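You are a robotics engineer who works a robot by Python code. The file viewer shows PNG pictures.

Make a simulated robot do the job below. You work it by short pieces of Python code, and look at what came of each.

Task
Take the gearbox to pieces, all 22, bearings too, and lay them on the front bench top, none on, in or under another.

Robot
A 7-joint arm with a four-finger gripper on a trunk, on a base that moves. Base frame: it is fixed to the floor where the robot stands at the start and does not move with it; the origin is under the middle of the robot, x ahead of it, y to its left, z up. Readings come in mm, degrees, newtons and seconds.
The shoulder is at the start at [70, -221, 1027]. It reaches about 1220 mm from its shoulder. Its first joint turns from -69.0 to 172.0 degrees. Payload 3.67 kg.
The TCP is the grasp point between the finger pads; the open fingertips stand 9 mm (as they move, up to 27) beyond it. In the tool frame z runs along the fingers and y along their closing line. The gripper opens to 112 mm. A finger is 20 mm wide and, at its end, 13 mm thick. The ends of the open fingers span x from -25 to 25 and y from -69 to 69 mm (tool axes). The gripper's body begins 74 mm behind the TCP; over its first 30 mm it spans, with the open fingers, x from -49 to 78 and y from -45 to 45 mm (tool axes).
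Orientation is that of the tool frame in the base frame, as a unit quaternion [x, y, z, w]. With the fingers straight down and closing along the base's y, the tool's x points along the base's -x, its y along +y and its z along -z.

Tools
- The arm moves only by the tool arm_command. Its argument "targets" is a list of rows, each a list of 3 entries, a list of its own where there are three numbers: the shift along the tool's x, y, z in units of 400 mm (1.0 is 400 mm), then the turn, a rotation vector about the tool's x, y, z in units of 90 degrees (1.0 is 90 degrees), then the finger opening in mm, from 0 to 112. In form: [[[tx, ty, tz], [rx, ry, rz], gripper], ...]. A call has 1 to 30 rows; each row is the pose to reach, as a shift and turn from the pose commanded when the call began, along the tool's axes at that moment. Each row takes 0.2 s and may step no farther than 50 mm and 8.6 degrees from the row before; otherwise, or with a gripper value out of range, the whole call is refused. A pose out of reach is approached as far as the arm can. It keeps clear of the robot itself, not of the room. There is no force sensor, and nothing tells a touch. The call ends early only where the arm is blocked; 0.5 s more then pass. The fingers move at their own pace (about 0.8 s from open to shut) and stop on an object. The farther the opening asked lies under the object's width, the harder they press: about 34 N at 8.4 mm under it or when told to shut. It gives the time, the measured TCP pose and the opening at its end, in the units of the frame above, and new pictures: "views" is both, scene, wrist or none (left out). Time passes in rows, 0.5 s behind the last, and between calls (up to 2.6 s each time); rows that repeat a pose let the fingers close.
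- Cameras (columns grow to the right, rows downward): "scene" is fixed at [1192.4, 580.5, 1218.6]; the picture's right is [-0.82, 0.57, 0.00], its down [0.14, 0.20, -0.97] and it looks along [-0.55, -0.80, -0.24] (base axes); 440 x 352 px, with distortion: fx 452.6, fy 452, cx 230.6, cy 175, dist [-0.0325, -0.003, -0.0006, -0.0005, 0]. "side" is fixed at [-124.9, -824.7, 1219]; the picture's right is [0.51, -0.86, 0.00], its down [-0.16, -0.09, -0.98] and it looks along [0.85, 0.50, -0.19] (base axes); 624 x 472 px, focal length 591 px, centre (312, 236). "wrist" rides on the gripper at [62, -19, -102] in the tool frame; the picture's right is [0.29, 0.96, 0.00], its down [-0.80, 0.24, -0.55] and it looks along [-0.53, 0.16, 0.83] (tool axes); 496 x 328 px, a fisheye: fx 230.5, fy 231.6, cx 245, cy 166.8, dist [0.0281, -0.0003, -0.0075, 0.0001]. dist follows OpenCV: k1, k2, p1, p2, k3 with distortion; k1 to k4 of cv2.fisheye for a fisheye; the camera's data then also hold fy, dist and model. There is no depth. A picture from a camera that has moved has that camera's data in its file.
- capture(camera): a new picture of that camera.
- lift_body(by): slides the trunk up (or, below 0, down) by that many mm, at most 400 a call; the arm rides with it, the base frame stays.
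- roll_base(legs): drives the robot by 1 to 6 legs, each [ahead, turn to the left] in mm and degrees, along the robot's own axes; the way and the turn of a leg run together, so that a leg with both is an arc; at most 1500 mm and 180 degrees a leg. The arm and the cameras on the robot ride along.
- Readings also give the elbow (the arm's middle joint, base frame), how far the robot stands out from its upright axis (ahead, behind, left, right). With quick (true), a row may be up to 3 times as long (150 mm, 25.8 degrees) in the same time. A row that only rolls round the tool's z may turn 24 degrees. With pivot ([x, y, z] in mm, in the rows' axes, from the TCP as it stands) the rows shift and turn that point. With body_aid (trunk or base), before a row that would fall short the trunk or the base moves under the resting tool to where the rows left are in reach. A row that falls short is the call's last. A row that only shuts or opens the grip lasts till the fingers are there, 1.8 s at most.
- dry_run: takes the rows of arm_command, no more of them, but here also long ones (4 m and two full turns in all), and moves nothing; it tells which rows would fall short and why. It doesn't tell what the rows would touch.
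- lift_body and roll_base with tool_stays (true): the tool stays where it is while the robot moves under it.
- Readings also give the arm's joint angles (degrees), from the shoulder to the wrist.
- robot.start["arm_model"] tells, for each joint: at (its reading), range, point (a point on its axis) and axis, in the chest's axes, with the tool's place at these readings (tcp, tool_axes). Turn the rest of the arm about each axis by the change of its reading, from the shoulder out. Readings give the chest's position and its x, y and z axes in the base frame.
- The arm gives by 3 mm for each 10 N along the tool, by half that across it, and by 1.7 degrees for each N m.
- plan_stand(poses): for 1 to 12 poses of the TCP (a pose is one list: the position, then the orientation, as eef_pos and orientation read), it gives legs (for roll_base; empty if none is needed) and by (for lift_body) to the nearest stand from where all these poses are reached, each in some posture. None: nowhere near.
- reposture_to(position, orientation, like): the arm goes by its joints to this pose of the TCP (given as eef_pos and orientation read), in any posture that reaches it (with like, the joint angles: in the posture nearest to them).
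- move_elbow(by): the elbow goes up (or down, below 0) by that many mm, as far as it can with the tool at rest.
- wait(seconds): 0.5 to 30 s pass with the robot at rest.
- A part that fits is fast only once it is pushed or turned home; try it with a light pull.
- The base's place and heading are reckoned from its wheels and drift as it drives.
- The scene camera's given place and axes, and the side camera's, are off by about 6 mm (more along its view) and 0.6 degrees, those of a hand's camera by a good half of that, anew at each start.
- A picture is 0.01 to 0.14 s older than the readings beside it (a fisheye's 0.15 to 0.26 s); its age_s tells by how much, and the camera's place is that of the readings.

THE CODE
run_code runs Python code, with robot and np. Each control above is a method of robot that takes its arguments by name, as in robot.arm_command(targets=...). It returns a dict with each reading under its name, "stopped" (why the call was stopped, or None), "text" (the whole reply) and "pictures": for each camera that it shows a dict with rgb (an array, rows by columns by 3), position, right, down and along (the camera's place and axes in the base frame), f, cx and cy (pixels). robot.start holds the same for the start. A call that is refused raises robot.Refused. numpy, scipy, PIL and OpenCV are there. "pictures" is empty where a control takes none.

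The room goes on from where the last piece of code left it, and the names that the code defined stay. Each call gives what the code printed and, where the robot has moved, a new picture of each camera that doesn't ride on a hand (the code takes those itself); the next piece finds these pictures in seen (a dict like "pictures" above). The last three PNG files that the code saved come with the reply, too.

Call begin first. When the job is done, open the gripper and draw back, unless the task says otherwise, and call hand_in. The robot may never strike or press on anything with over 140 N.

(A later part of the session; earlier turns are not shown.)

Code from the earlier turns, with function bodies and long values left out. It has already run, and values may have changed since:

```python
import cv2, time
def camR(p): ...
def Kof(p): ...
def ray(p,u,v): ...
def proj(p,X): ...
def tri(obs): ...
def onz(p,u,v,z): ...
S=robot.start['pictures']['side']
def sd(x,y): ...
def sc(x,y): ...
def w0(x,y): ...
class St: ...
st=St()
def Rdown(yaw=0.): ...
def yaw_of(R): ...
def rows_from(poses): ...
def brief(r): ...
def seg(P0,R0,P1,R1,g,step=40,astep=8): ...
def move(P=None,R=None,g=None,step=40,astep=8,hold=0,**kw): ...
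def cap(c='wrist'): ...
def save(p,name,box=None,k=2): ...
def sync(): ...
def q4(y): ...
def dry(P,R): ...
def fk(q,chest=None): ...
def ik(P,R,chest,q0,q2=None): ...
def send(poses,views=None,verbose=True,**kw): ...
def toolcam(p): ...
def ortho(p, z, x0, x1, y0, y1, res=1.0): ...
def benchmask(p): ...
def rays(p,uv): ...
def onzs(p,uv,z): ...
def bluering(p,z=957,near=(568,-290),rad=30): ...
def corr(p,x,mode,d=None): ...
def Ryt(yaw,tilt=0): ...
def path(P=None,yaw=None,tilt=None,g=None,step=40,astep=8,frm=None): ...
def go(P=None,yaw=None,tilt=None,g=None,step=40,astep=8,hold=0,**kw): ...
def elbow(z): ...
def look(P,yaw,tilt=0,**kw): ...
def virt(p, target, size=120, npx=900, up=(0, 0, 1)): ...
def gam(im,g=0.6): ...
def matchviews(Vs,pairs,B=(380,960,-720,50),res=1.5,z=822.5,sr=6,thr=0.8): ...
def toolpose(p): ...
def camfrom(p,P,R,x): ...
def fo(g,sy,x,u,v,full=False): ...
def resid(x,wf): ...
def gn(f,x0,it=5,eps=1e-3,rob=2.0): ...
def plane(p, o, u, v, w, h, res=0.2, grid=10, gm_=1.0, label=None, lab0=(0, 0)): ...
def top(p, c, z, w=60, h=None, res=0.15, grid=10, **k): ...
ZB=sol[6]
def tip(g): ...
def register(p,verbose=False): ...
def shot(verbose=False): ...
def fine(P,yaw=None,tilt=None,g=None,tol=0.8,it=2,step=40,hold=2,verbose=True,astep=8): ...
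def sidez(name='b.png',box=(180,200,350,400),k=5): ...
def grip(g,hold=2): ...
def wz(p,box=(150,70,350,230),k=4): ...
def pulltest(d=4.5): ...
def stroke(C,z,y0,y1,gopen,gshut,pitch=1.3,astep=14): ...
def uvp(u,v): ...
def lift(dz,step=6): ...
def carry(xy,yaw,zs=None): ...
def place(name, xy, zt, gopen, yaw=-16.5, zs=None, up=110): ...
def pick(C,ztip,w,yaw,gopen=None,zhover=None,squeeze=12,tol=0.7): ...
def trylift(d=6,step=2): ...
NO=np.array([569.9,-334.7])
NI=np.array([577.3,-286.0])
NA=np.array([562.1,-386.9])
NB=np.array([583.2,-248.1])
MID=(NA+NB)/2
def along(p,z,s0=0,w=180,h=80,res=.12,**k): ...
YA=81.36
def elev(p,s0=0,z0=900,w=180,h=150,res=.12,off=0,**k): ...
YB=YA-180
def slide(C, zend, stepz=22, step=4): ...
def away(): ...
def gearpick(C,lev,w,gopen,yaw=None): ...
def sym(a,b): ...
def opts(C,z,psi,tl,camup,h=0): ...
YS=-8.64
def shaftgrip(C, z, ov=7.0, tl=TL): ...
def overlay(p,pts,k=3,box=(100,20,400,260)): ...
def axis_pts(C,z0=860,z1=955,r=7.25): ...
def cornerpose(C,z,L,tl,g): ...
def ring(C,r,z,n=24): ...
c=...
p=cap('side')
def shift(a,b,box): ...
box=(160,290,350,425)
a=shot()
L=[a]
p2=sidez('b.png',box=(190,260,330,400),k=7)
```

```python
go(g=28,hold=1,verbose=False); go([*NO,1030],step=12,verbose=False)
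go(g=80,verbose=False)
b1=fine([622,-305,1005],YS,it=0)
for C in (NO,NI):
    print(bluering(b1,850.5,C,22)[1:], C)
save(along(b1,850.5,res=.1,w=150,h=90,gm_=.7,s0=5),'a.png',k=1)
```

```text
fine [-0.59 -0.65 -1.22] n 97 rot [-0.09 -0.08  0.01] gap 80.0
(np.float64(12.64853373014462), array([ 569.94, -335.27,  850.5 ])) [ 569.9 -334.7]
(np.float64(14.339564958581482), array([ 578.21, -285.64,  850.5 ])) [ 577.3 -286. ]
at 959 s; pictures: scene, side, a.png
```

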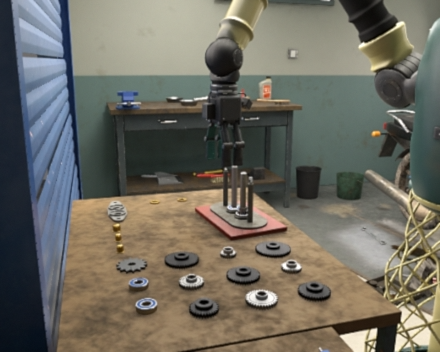

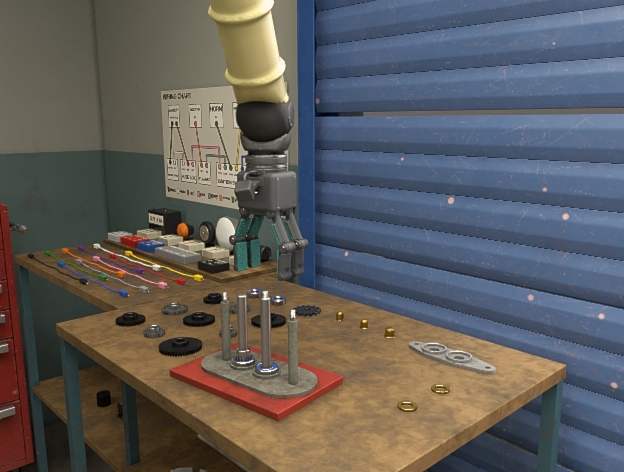

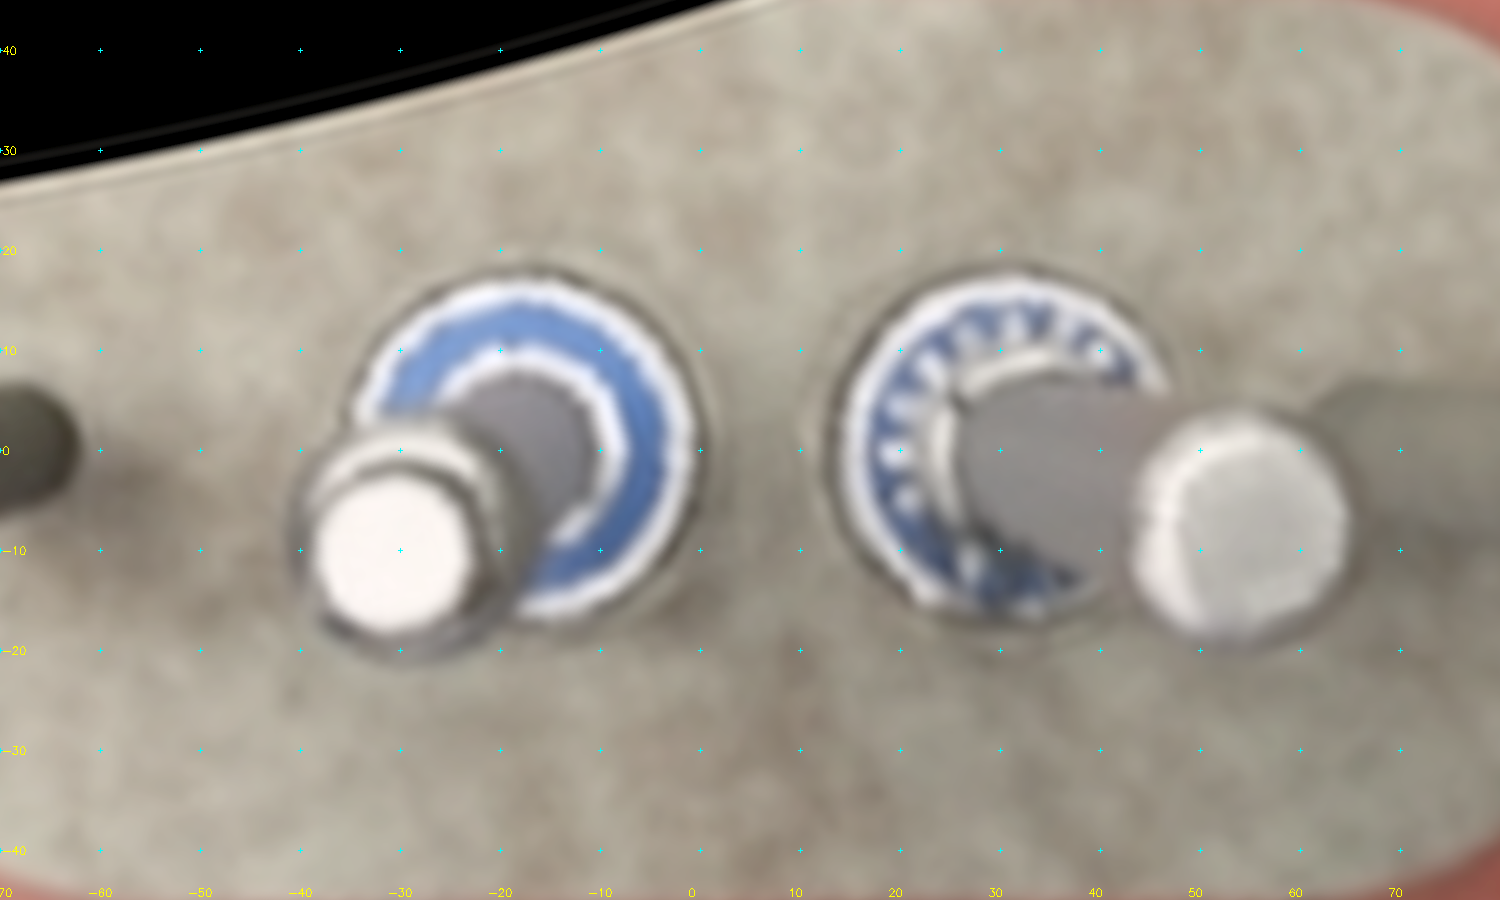

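```python
sh=np.array([0.05,-0.55]); NO=NO+sh; NI=NI+sh; NA=NA+sh; NB=NB+sh; MID=MID+sh
go([*NI,1030],g=32,verbose=False); go(yaw=YA,astep=16,verbose=False)
pick(NI,862.2,18,YA,gopen=32,zhover=1002)
sidez('c.png',box=(180,220,330,400),k=5)
for k in range(2):
    c=trylift(3,1.5)
save(np.hstack([wz(z_,(130,20,370,290),2.2) for z_ in (st.a,st.b,c)]),'a.png',k=1); sidez('b.png',box=(190,260,330,400),k=7)
```

```text
at [ 576.93 -287.47  888.7 ] err [-0.42 -0.92  0.07] n 0
closed gap 18.6 [ 576.19 -286.96  889.56]
lift 3 rise 2.3 [ 575.96 -288.21  891.88] gap 18.6
lift 3 rise 2.8 [ 576.72 -288.22  894.7 ] gap 18.6
at 972 s; pictures: scene, side, c.png, a.png, b.png
```

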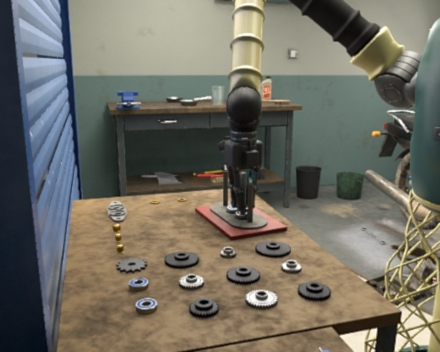

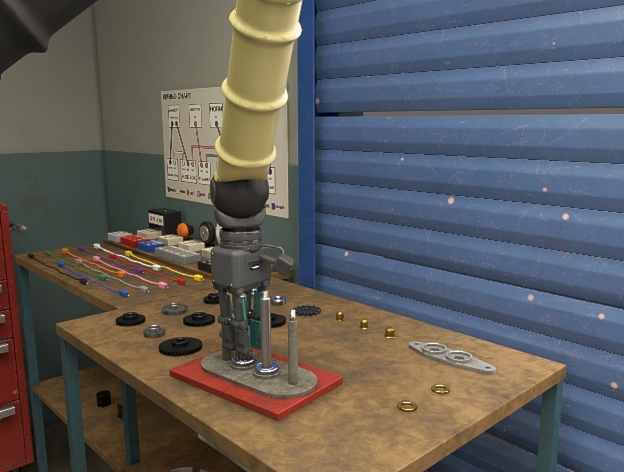

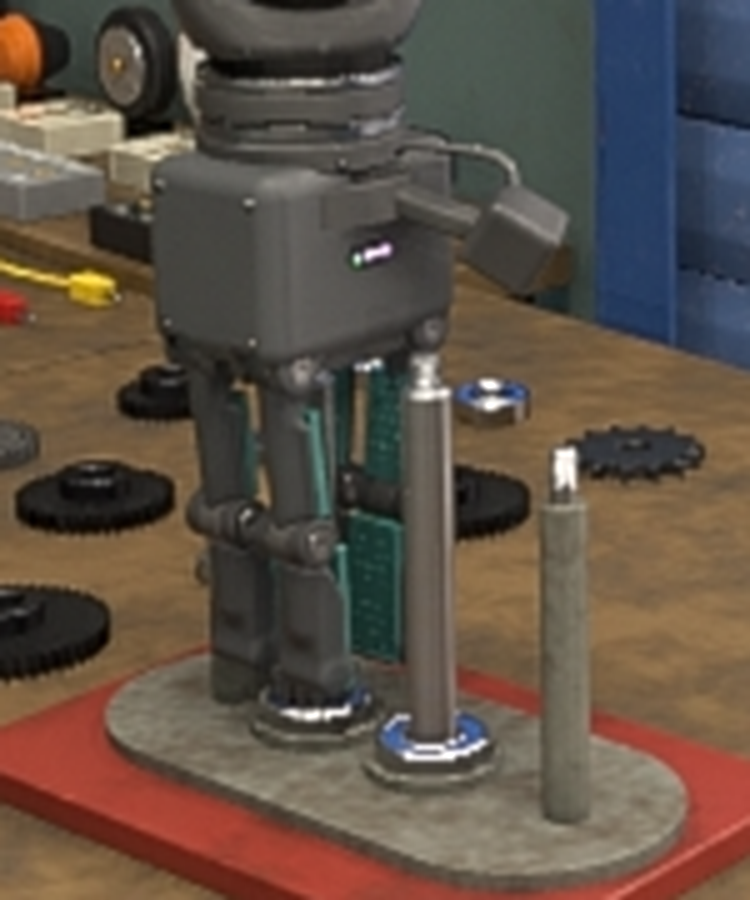

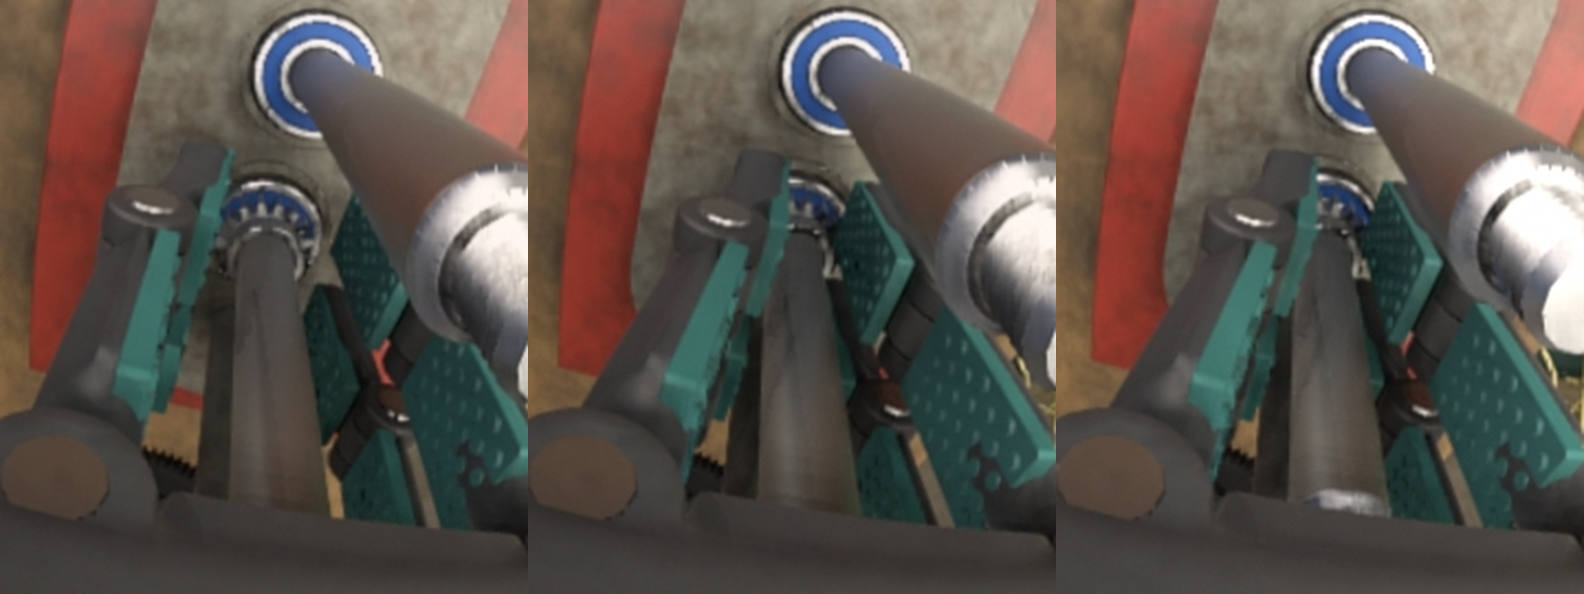

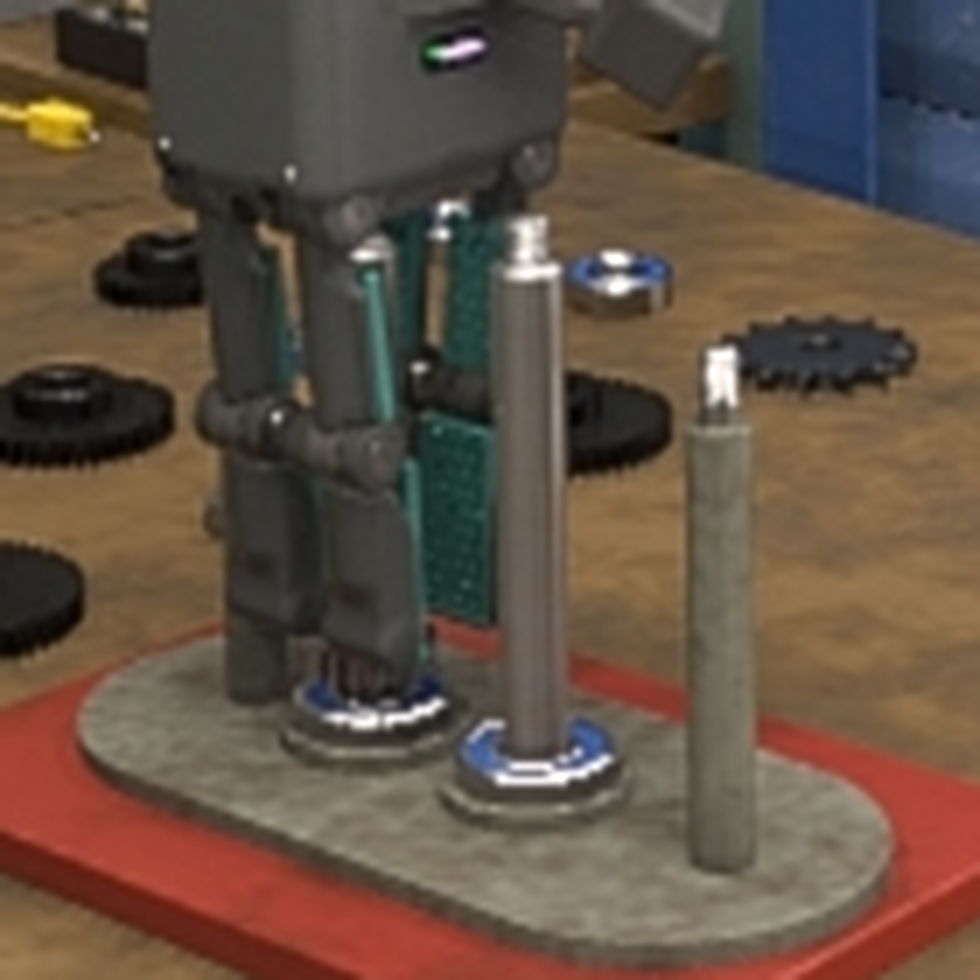

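```python
touch=ZB+889.1-851.5
slide(NI,1003)
sidez('b.png',box=(190,260,330,400),k=7)
go([st.pos[0],st.pos[1],1035],step=15,verbose=False); go(yaw=-16.5,astep=12,verbose=False)
q=place('in5',uvp(395,310),touch,36); save(q,'c.png',k=1.5)
```

```text
z 916.6 err [ 0.12 -0.13 -1.13] gap 18.6 n 2
  z 938.6 err [-1.22 -1.39 -0.79] gap 18.6 n 6
  z 960.6 err [-1.16 -0.75 -0.18] gap 18.6 n 10
  z 982.6 err [-0.52 -0.53 -1.06] gap 18.6 n 16
  z 1003.0 err [ 0.54  0.79 -1.33] gap 18.4 n 26
down: over touch height 1.0 gap 18.4 n 3
at 992 s; pictures: scene, side, b.png, c.png
```

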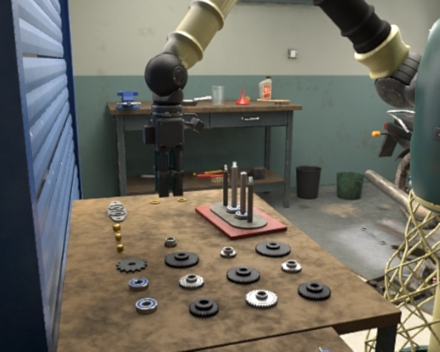

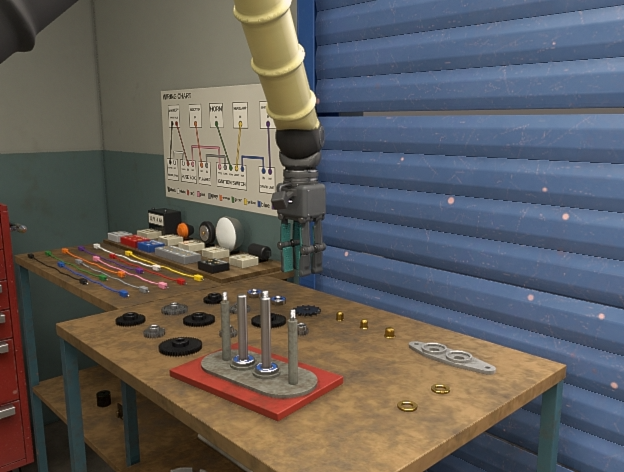

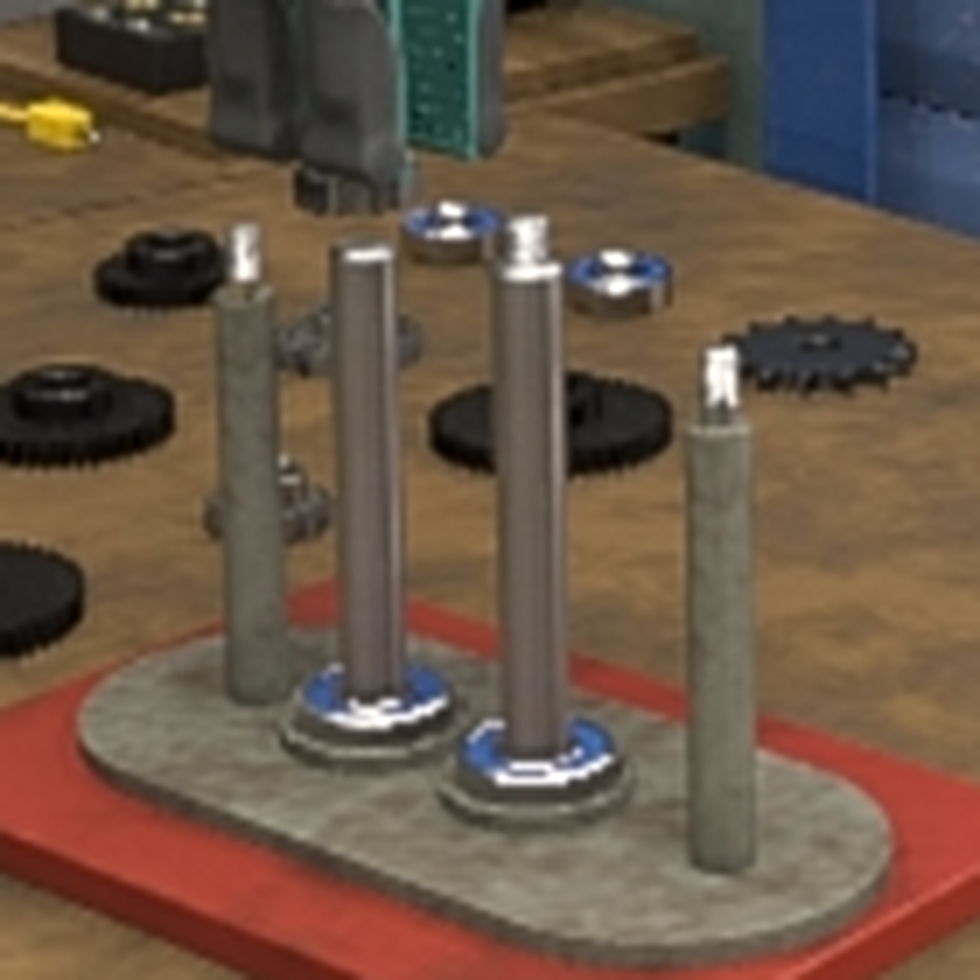

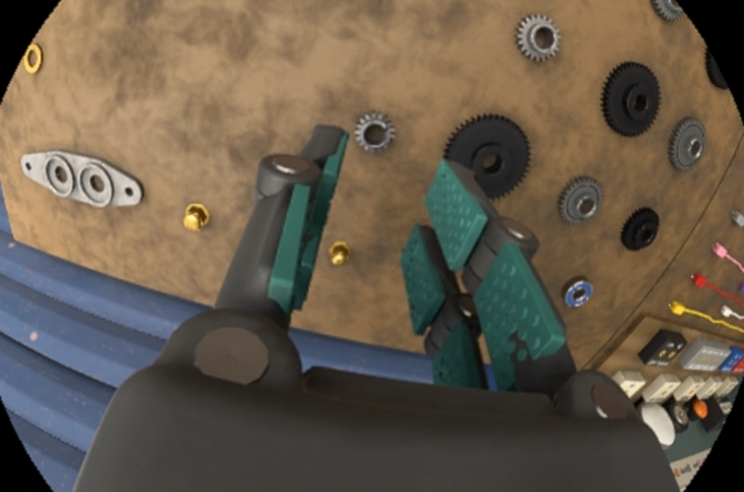

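```python
go([st.pos[0],st.pos[1],1030],g=100,verbose=False)
W=[fine([622,-305,1005],YS,it=0),fine([560,-305,1005],YS,it=0)]
go([660,-310,1020],80,g=112,verbose=False)
go([700,-330,1010],171.4,verbose=False)
go([680,-335,950],171.4,30,verbose=False); W.append(shot())
go([655,-322,900],171.4,40,hold=3)
e1=shot(True); print(e1['position'],e1['nm'])
save(elev(e1,gm_=.6,w=170,h=70,res=.11,z0=850),'b.png',k=1)
save(np.vstack([along(w_,851.3,res=.12,w=130,h=56,gm_=.7,s0=5) for w_ in W[:2]]+[along(e1,851.3,res=.12,w=130,h=56,gm_=.7,s0=5)]),'a.png',k=1)
go([690,-335,975],171.4,25,verbose=False); go([700,-330,1030],171.4,0,verbose=False)
```

```text
fine [ 0.2   2.16 -0.79] n 94 rot [-0.04  0.01  0.01] gap 99.9
  fine [0.16 0.9  0.73] n 88 rot [-0.   -0.22  0.05] gap 99.9
t=1003.5 pos=[656.0, -321.8, 900.1] err=[1.  0.2 0.1] rerr=[-0.  -0.4  0.2] yaw=171.6 gap=112.0 q=[117.7, 40.6, 34.8, 93.0, -40.9, -86.6, -145.8] stop=None
[ 766.44 -316.08  940.85] 2
at 1006 s; pictures: scene, side, b.png, a.png
```

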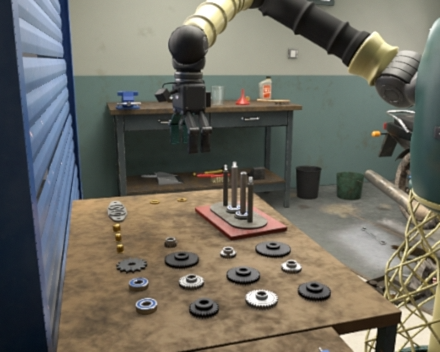

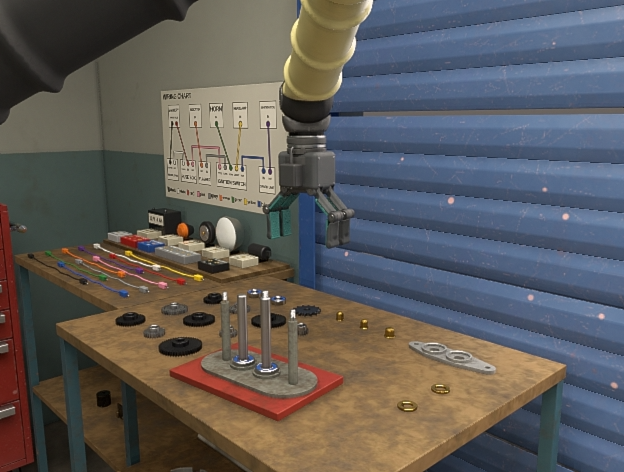

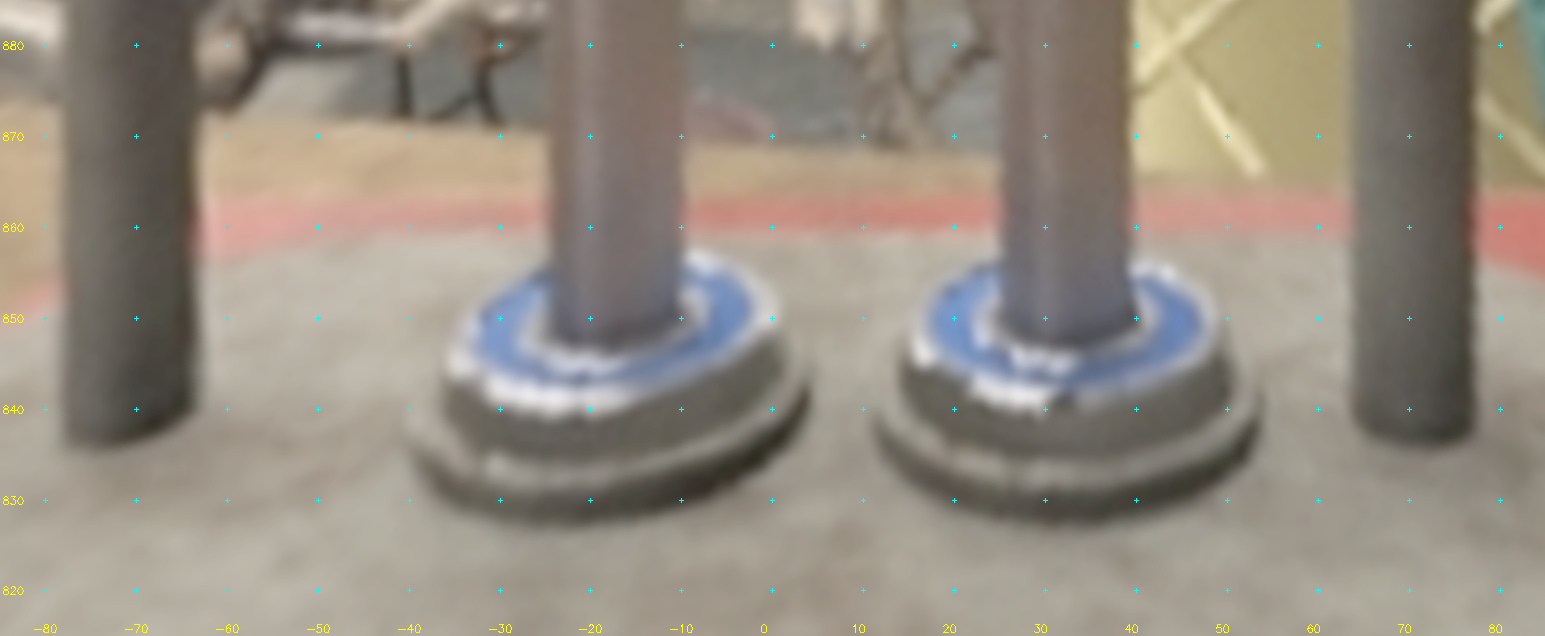

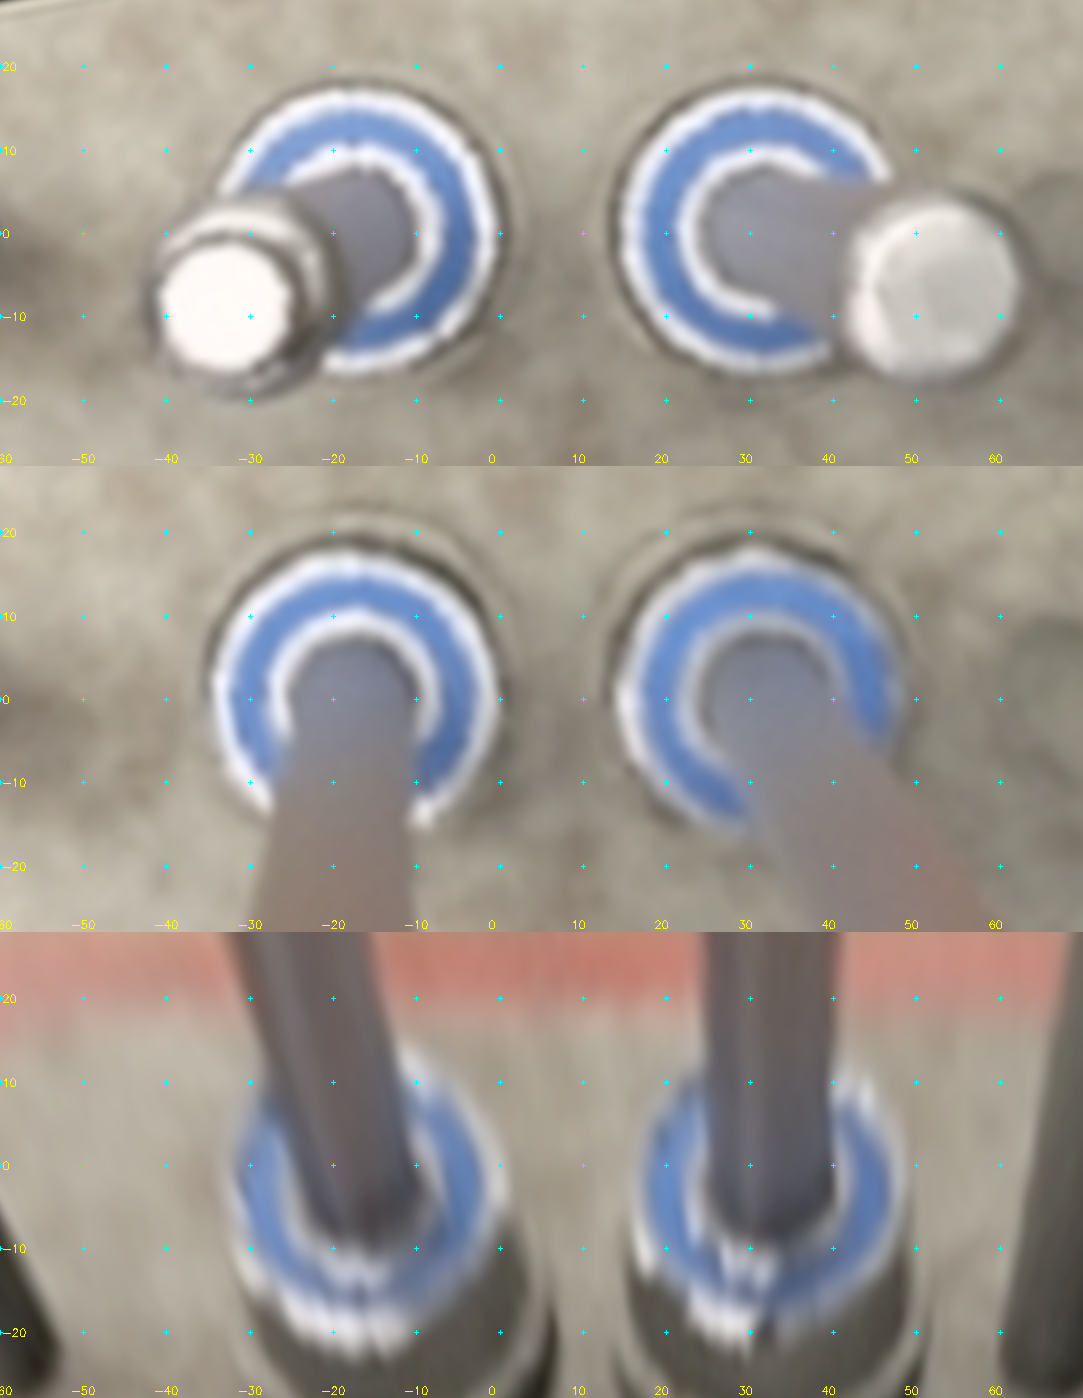

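```python
go([690,-330,1030],80,g=41,verbose=False); go([680,-335,1030],YS,verbose=False); print(st.last['elbow'])
if st.last['elbow'][2]<1520: elbow(1580)
def cornerpose(C,z,L,yaw,tl,g):
    d=np.array([np.cos(np.radians(yaw)),np.sin(np.radians(yaw))])
    return np.array([*(C+d*L),z])-Ryt(yaw,tl).apply([-24.7,0,tip(g)])
Pc=cornerpose(NO,844.7,-1,YS,-56,35); print(Pc)
ps,e=path([Pc[0],Pc[1],1025],YS,-56); ps2,e=path(Pc,frm=e); t=robot.dry_run(targets=rows_from(ps+ps2))['text']; print(t); assert 'every' in t
fine([Pc[0],Pc[1],1025],YS,-56,it=1)
q=fine(Pc+[0,0,70],step=10,it=1)
q2=fine(Pc+[0,0,14],step=8); print(st.last['joint angles'])
save(np.hstack([overlay(z_,ring(NO,17.5,850)+ring(NI,17.5,850),2.6,(100,20,400,290)) for z_ in (q,q2)]),'a.png',k=1)
```

```text
[338.0, -401.5, 1586.0]
[ 576.83 -336.29  879.86]
every row is in reach
  fine [ 1.5  -0.91 -1.22] n 0 rot [ 0.04 -0.03 -0.06] gap 40.5
  fine [-0.09  0.75  0.8 ] n 0 rot [ 0.04 -0.01 -0.07] gap 40.5
  fine [-0.76  1.25  0.32] n 1 rot [ 0.04  0.03 -0.07] gap 40.5
  fine [-0.83  0.81  0.81] n 1 rot [ 0.07 -0.07 -0.08] gap 40.5
  fine [ 0.51 -0.72  0.86] n 7 rot [ 0.08  0.02 -0.16] gap 40.5
  fine [0.04 0.18 0.05] n 6 rot [ 0.11 -0.02 -0.05] gap 40.5
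[124.4, 22.9, 6.2, 96.9, -15.6, -85.1, 12.8]
at 1019 s; pictures: scene, side, a.png
```

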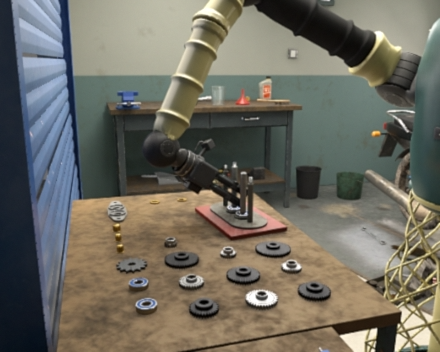

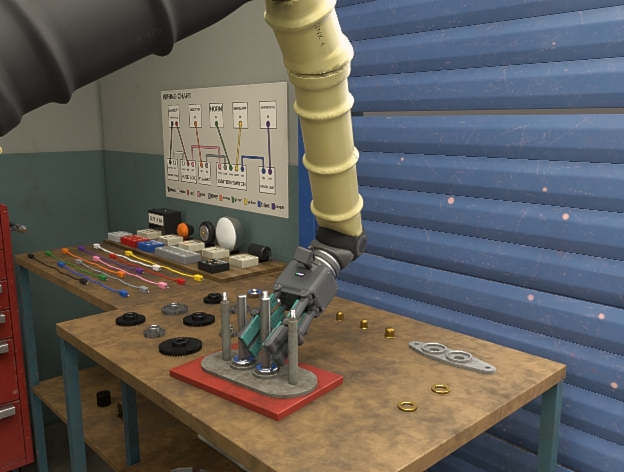

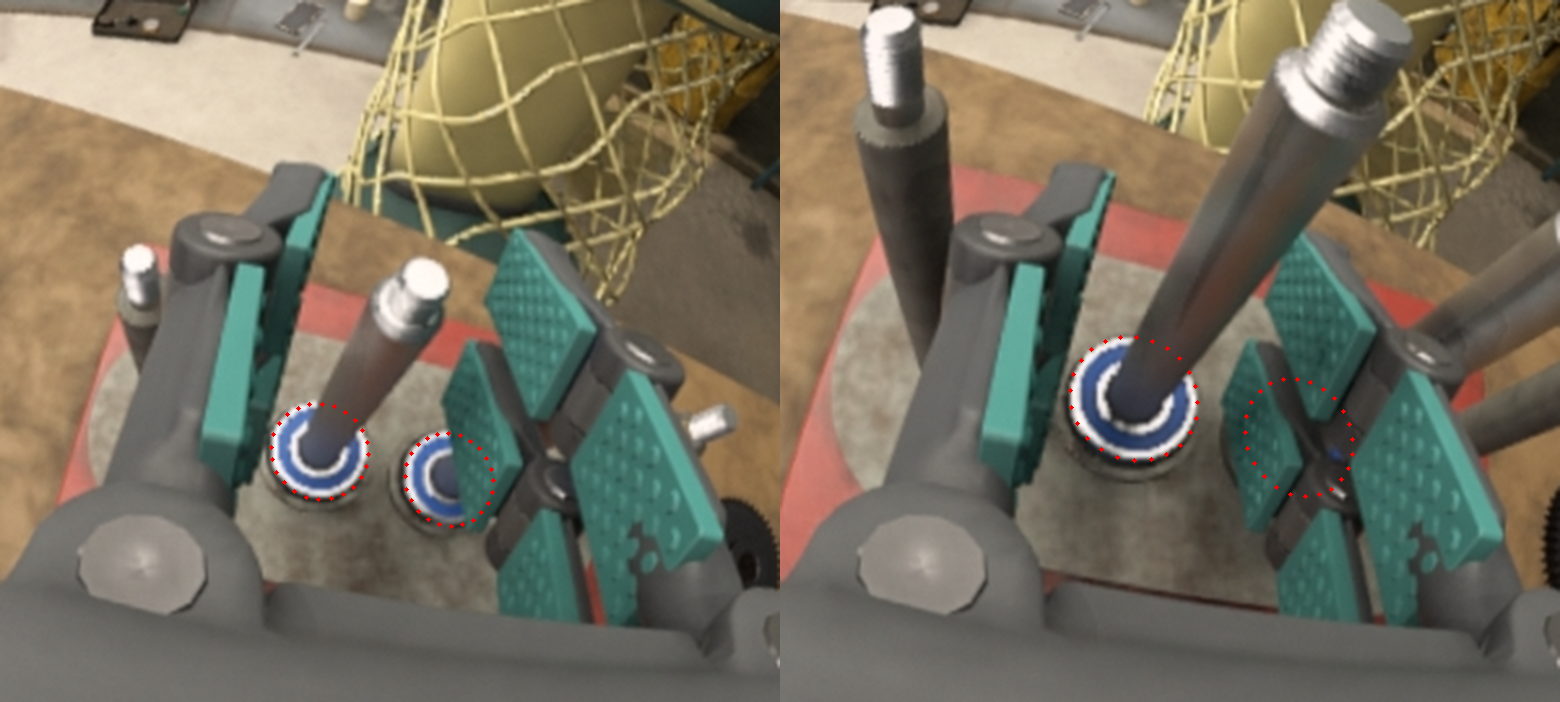

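```python
go([Pc[0],Pc[1],1025],step=15,verbose=False)
go([590,-300,1035],YS,-20,verbose=False)
Pi=cornerpose(NI,844.7,-1,YA,-56,35); print(Pi)
ps,e=path([Pi[0],Pi[1],1030],YA,-20); ps1,e=path([Pi[0],Pi[1],1025],YA,-56,frm=e); ps2,e=path(Pi,frm=e); t=robot.dry_run(targets=rows_from(ps+ps1+ps2))['text']; print(t)
for q2_ in (5,15,30):
    qq,c_=ik(Pi,Ryt(YA,-56),np.array(st.last['chest position']),[130,q2_,30,110,-60,-60,-30],q2_); print(qq.round(0),round(c_,1),fk(qq)[2][3]+st.last['chest position'])
assert 'every' in t
go([Pi[0],Pi[1],1030],YA,-20); q=fine([Pi[0],Pi[1],1025],YA,-56,it=1); print(st.last['joint angles'],st.last['elbow'])
save(overlay(q,ring(NO,17.5,850)+ring(NI,17.5,850)+ring(NB,4,952,8),2.6,(100,20,400,290)),'a.png',k=1)
```

```text
[ 578.39 -279.67  879.86]
every row is in reach
[126.   5.  19. 119. -74. -76.  -4.] 0.0 [ 509.81 -254.12 1448.87]
[122.  15.  27. 119. -80. -87.  -2.] 0.0 [ 517.34 -339.13 1410.91]
[ 110.   30.   44.  119.  -90. -107.   -0.] 0.0 [ 512.67 -458.6  1308.83]
t=1025.9 pos=[577.7, -278.8, 1029.8] err=[-0.7  0.9 -0.2] rerr=[-0.2  0.1 -0. ] yaw=81.3 gap=40.8 q=[152.2, 23.0, 17.4, 125.7, -60.0, -58.1, -28.5] stop=None
  fine [-1.55  0.63 -0.72] n 44 rot [-0.02  0.09 -0.02] gap 40.8
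  fine [ 0.24  0.62 -0.22] n 51 rot [-0.07  0.14 -0.05] gap 40.5
[144.1, -0.5, 15.1, 121.9, -62.0, -73.4, -19.4] [403.6, -208.7, 1571.3]
at 1028 s; pictures: scene, side, a.png
```

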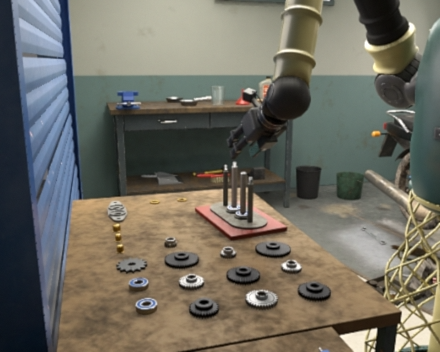

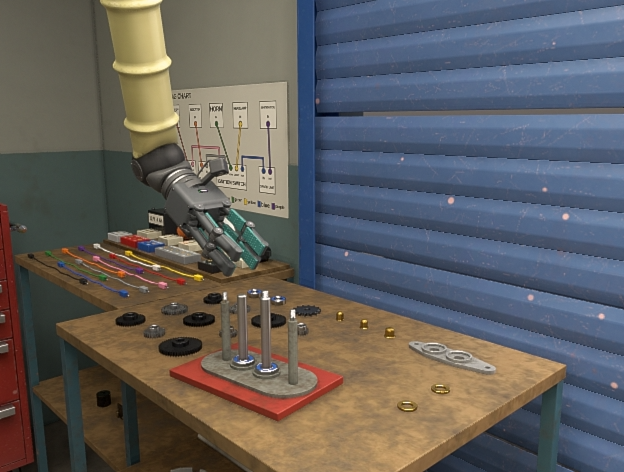

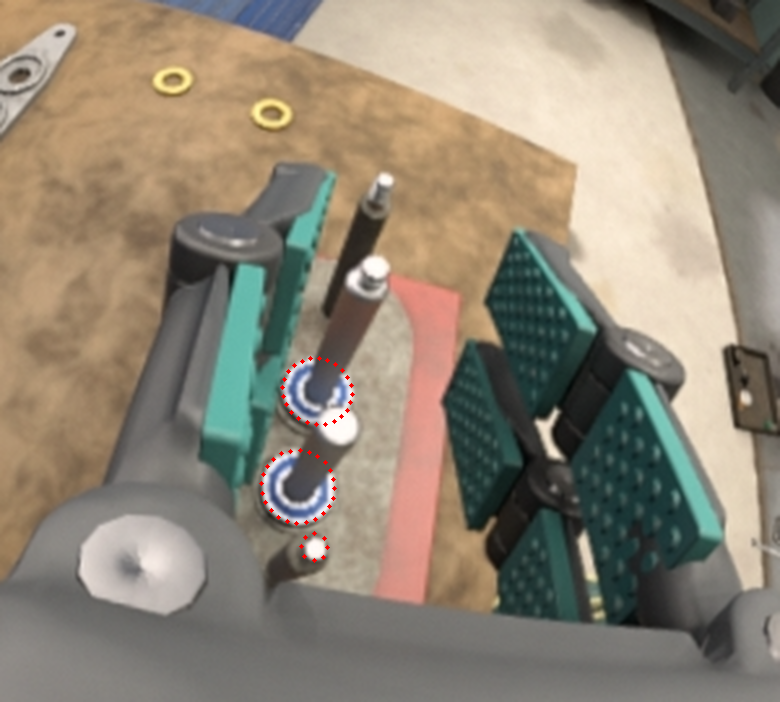

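```python
go(g=45,verbose=False)
q0=fine(Pi+[0,0,70],step=10,it=1)
q1=fine(Pi+[0,0,16],step=6,it=1)
q=fine(Pi,step=3,tol=0.7); st.a=q; print(st.last['joint angles'])
grip(22); b=shot(); print(b['P']-Pi); st.b=b
c=trylift(7,1.5); print((c['R']*st.b['R'].inv()).as_rotvec(degrees=True))
save(np.hstack([overlay(z_,ring(NI,17.5,850),2.4,(130,40,360,290)) for z_ in (q,b,c)]),'a.png',k=1); sidez('b.png',box=(170,260,330,400),k=6)
```

```text
fine [ 0.87 -0.53 -0.41] n 56 rot [-0.07  0.19  0.01] gap 44.6
  fine [0.35 0.53 0.28] n 54 rot [-0.03  0.11  0.02] gap 45.2
  fine [0.1  0.93 0.28] n 38 rot [-0.08  0.17  0.01] gap 44.5
  fine [0.05 0.99 0.27] n 38 rot [-0.05  0.15  0.  ] gap 44.5
  fine [-0.07  0.2  -0.82] n 21 rot [-0.07  0.13  0.04] gap 44.5
  fine [-0.01  0.32 -0.61] n 21 rot [-0.07  0.11  0.03] gap 44.5
[128.6, -4.4, 12.0, 118.6, -67.0, -66.0, -8.2]
t=1037.9 pos=[577.2, -278.8, 880.9] err=[-1.2  0.9  1. ] rerr=[-0.1  0.1  0. ] yaw=81.4 gap=35.0 q=[128.7, -4.4, 12.1, 118.6, -66.9, -66.0, -8.3] stop=None
[-0.24  0.96  0.73]
lift 7 rise 6.9 [ 579.1  -279.37  887.51] gap 35.0
[ 0.11  0.15 -0.11]
at 1039 s; pictures: scene, side, a.png, b.png
```

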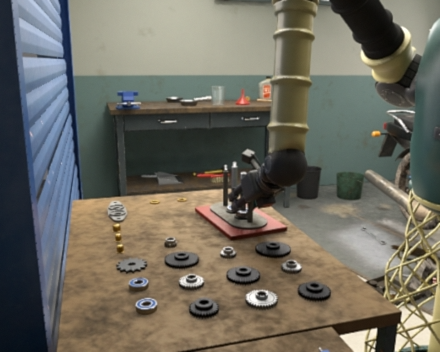

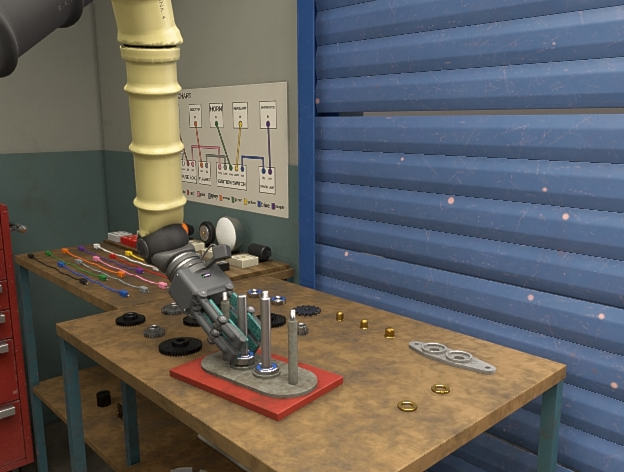

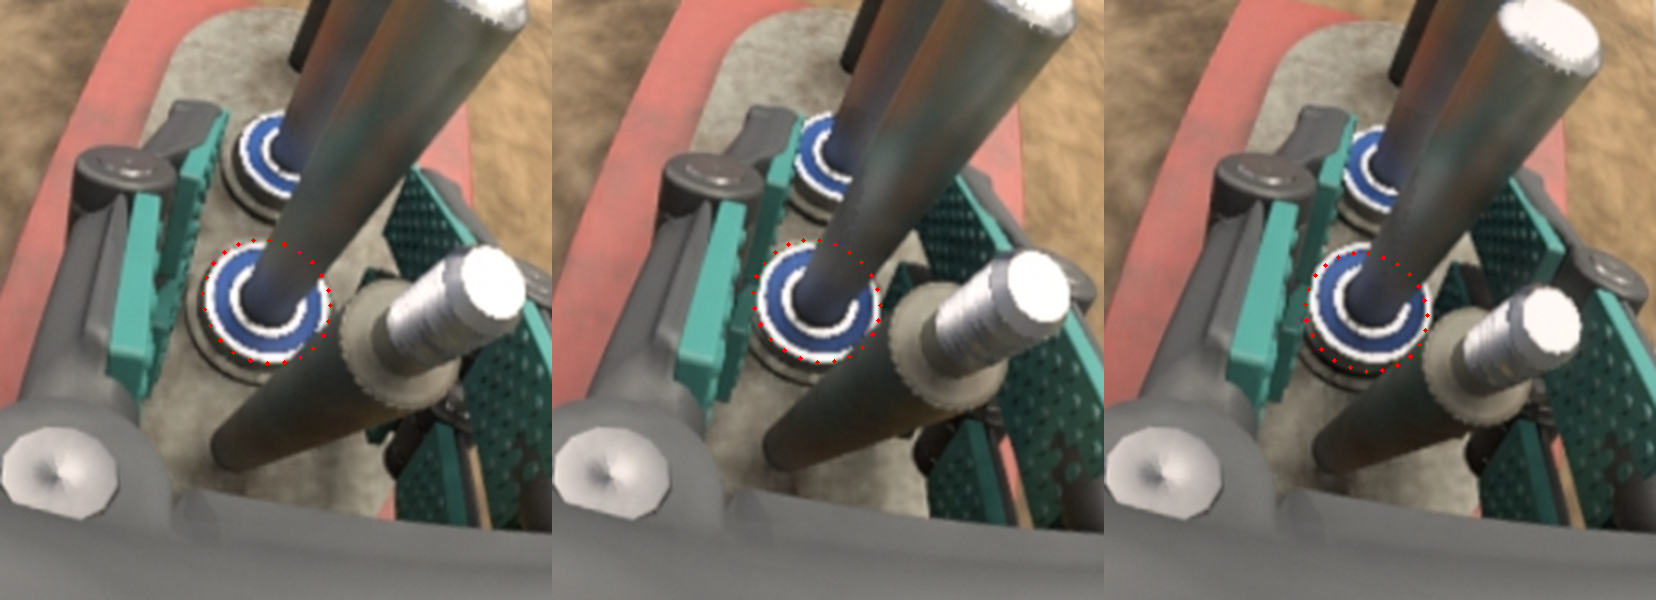

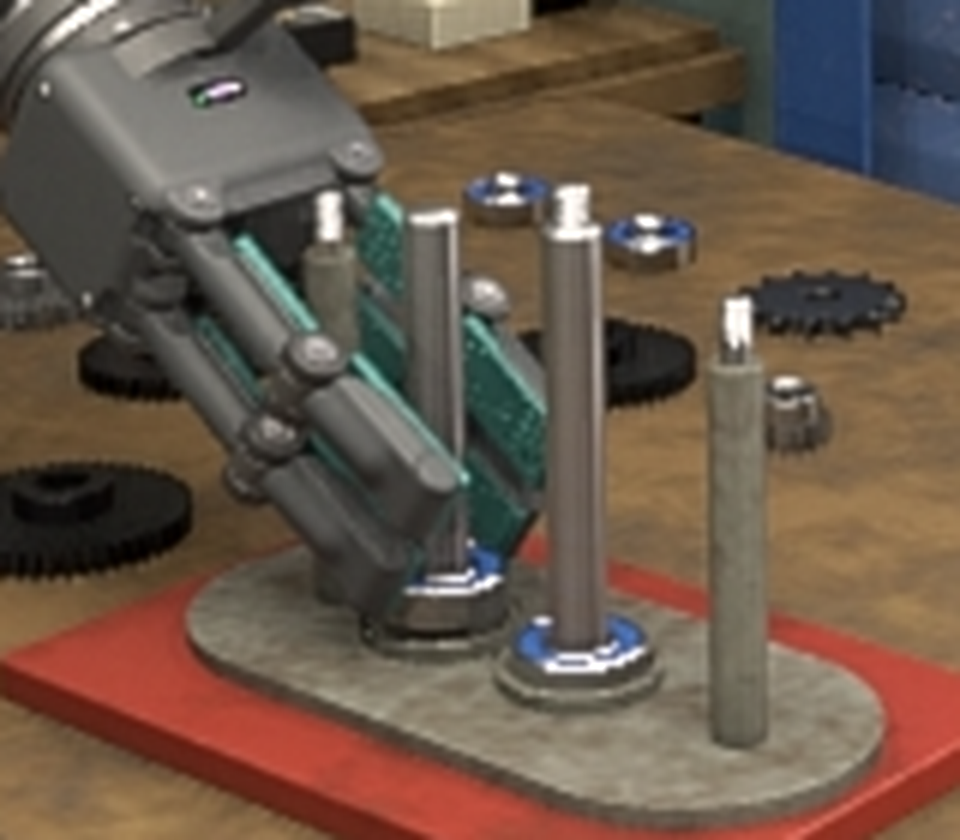

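```python
slide(Pi[:2],1020,stepz=22,step=3)
a=st.p; sidez('b.png',box=(170,230,330,400),k=5)
xy=uvp(305,310)+(Pi[:2]-NI)
go([*xy,1020],step=15,verbose=False); go([*xy,905],step=15,verbose=False)
q=place('bearing3',xy,860.5,48,yaw=YA); save(q,'c.png',k=1.5)
save(np.hstack([wz(z_,(130,40,360,290),2.4) for z_ in (a,st.pre)]),'a.png',k=1)
```

```text
z 908.9 err [0.27 0.45 0.6 ] gap 35.0 n 49
  z 930.9 err [ 0.31  0.82 -0.27] gap 35.0 n 55
  z 952.9 err [-0.91  0.28  0.25] gap 35.0 n 61
  z 974.9 err [-0.18  0.38 -1.24] gap 35.0 n 52
  z 996.9 err [-0.7   0.04  1.36] gap 35.0 n 47
  z 1018.9 err [ 0.25 -0.21 -0.66] gap 35.0 n 47
  z 1020.0 err [ 0.03 -0.22 -0.35] gap 35.0 n 43
down: over touch height 0.3 gap 35.0 n 23
at 1065 s; pictures: scene, side, b.png, c.png, a.png
```

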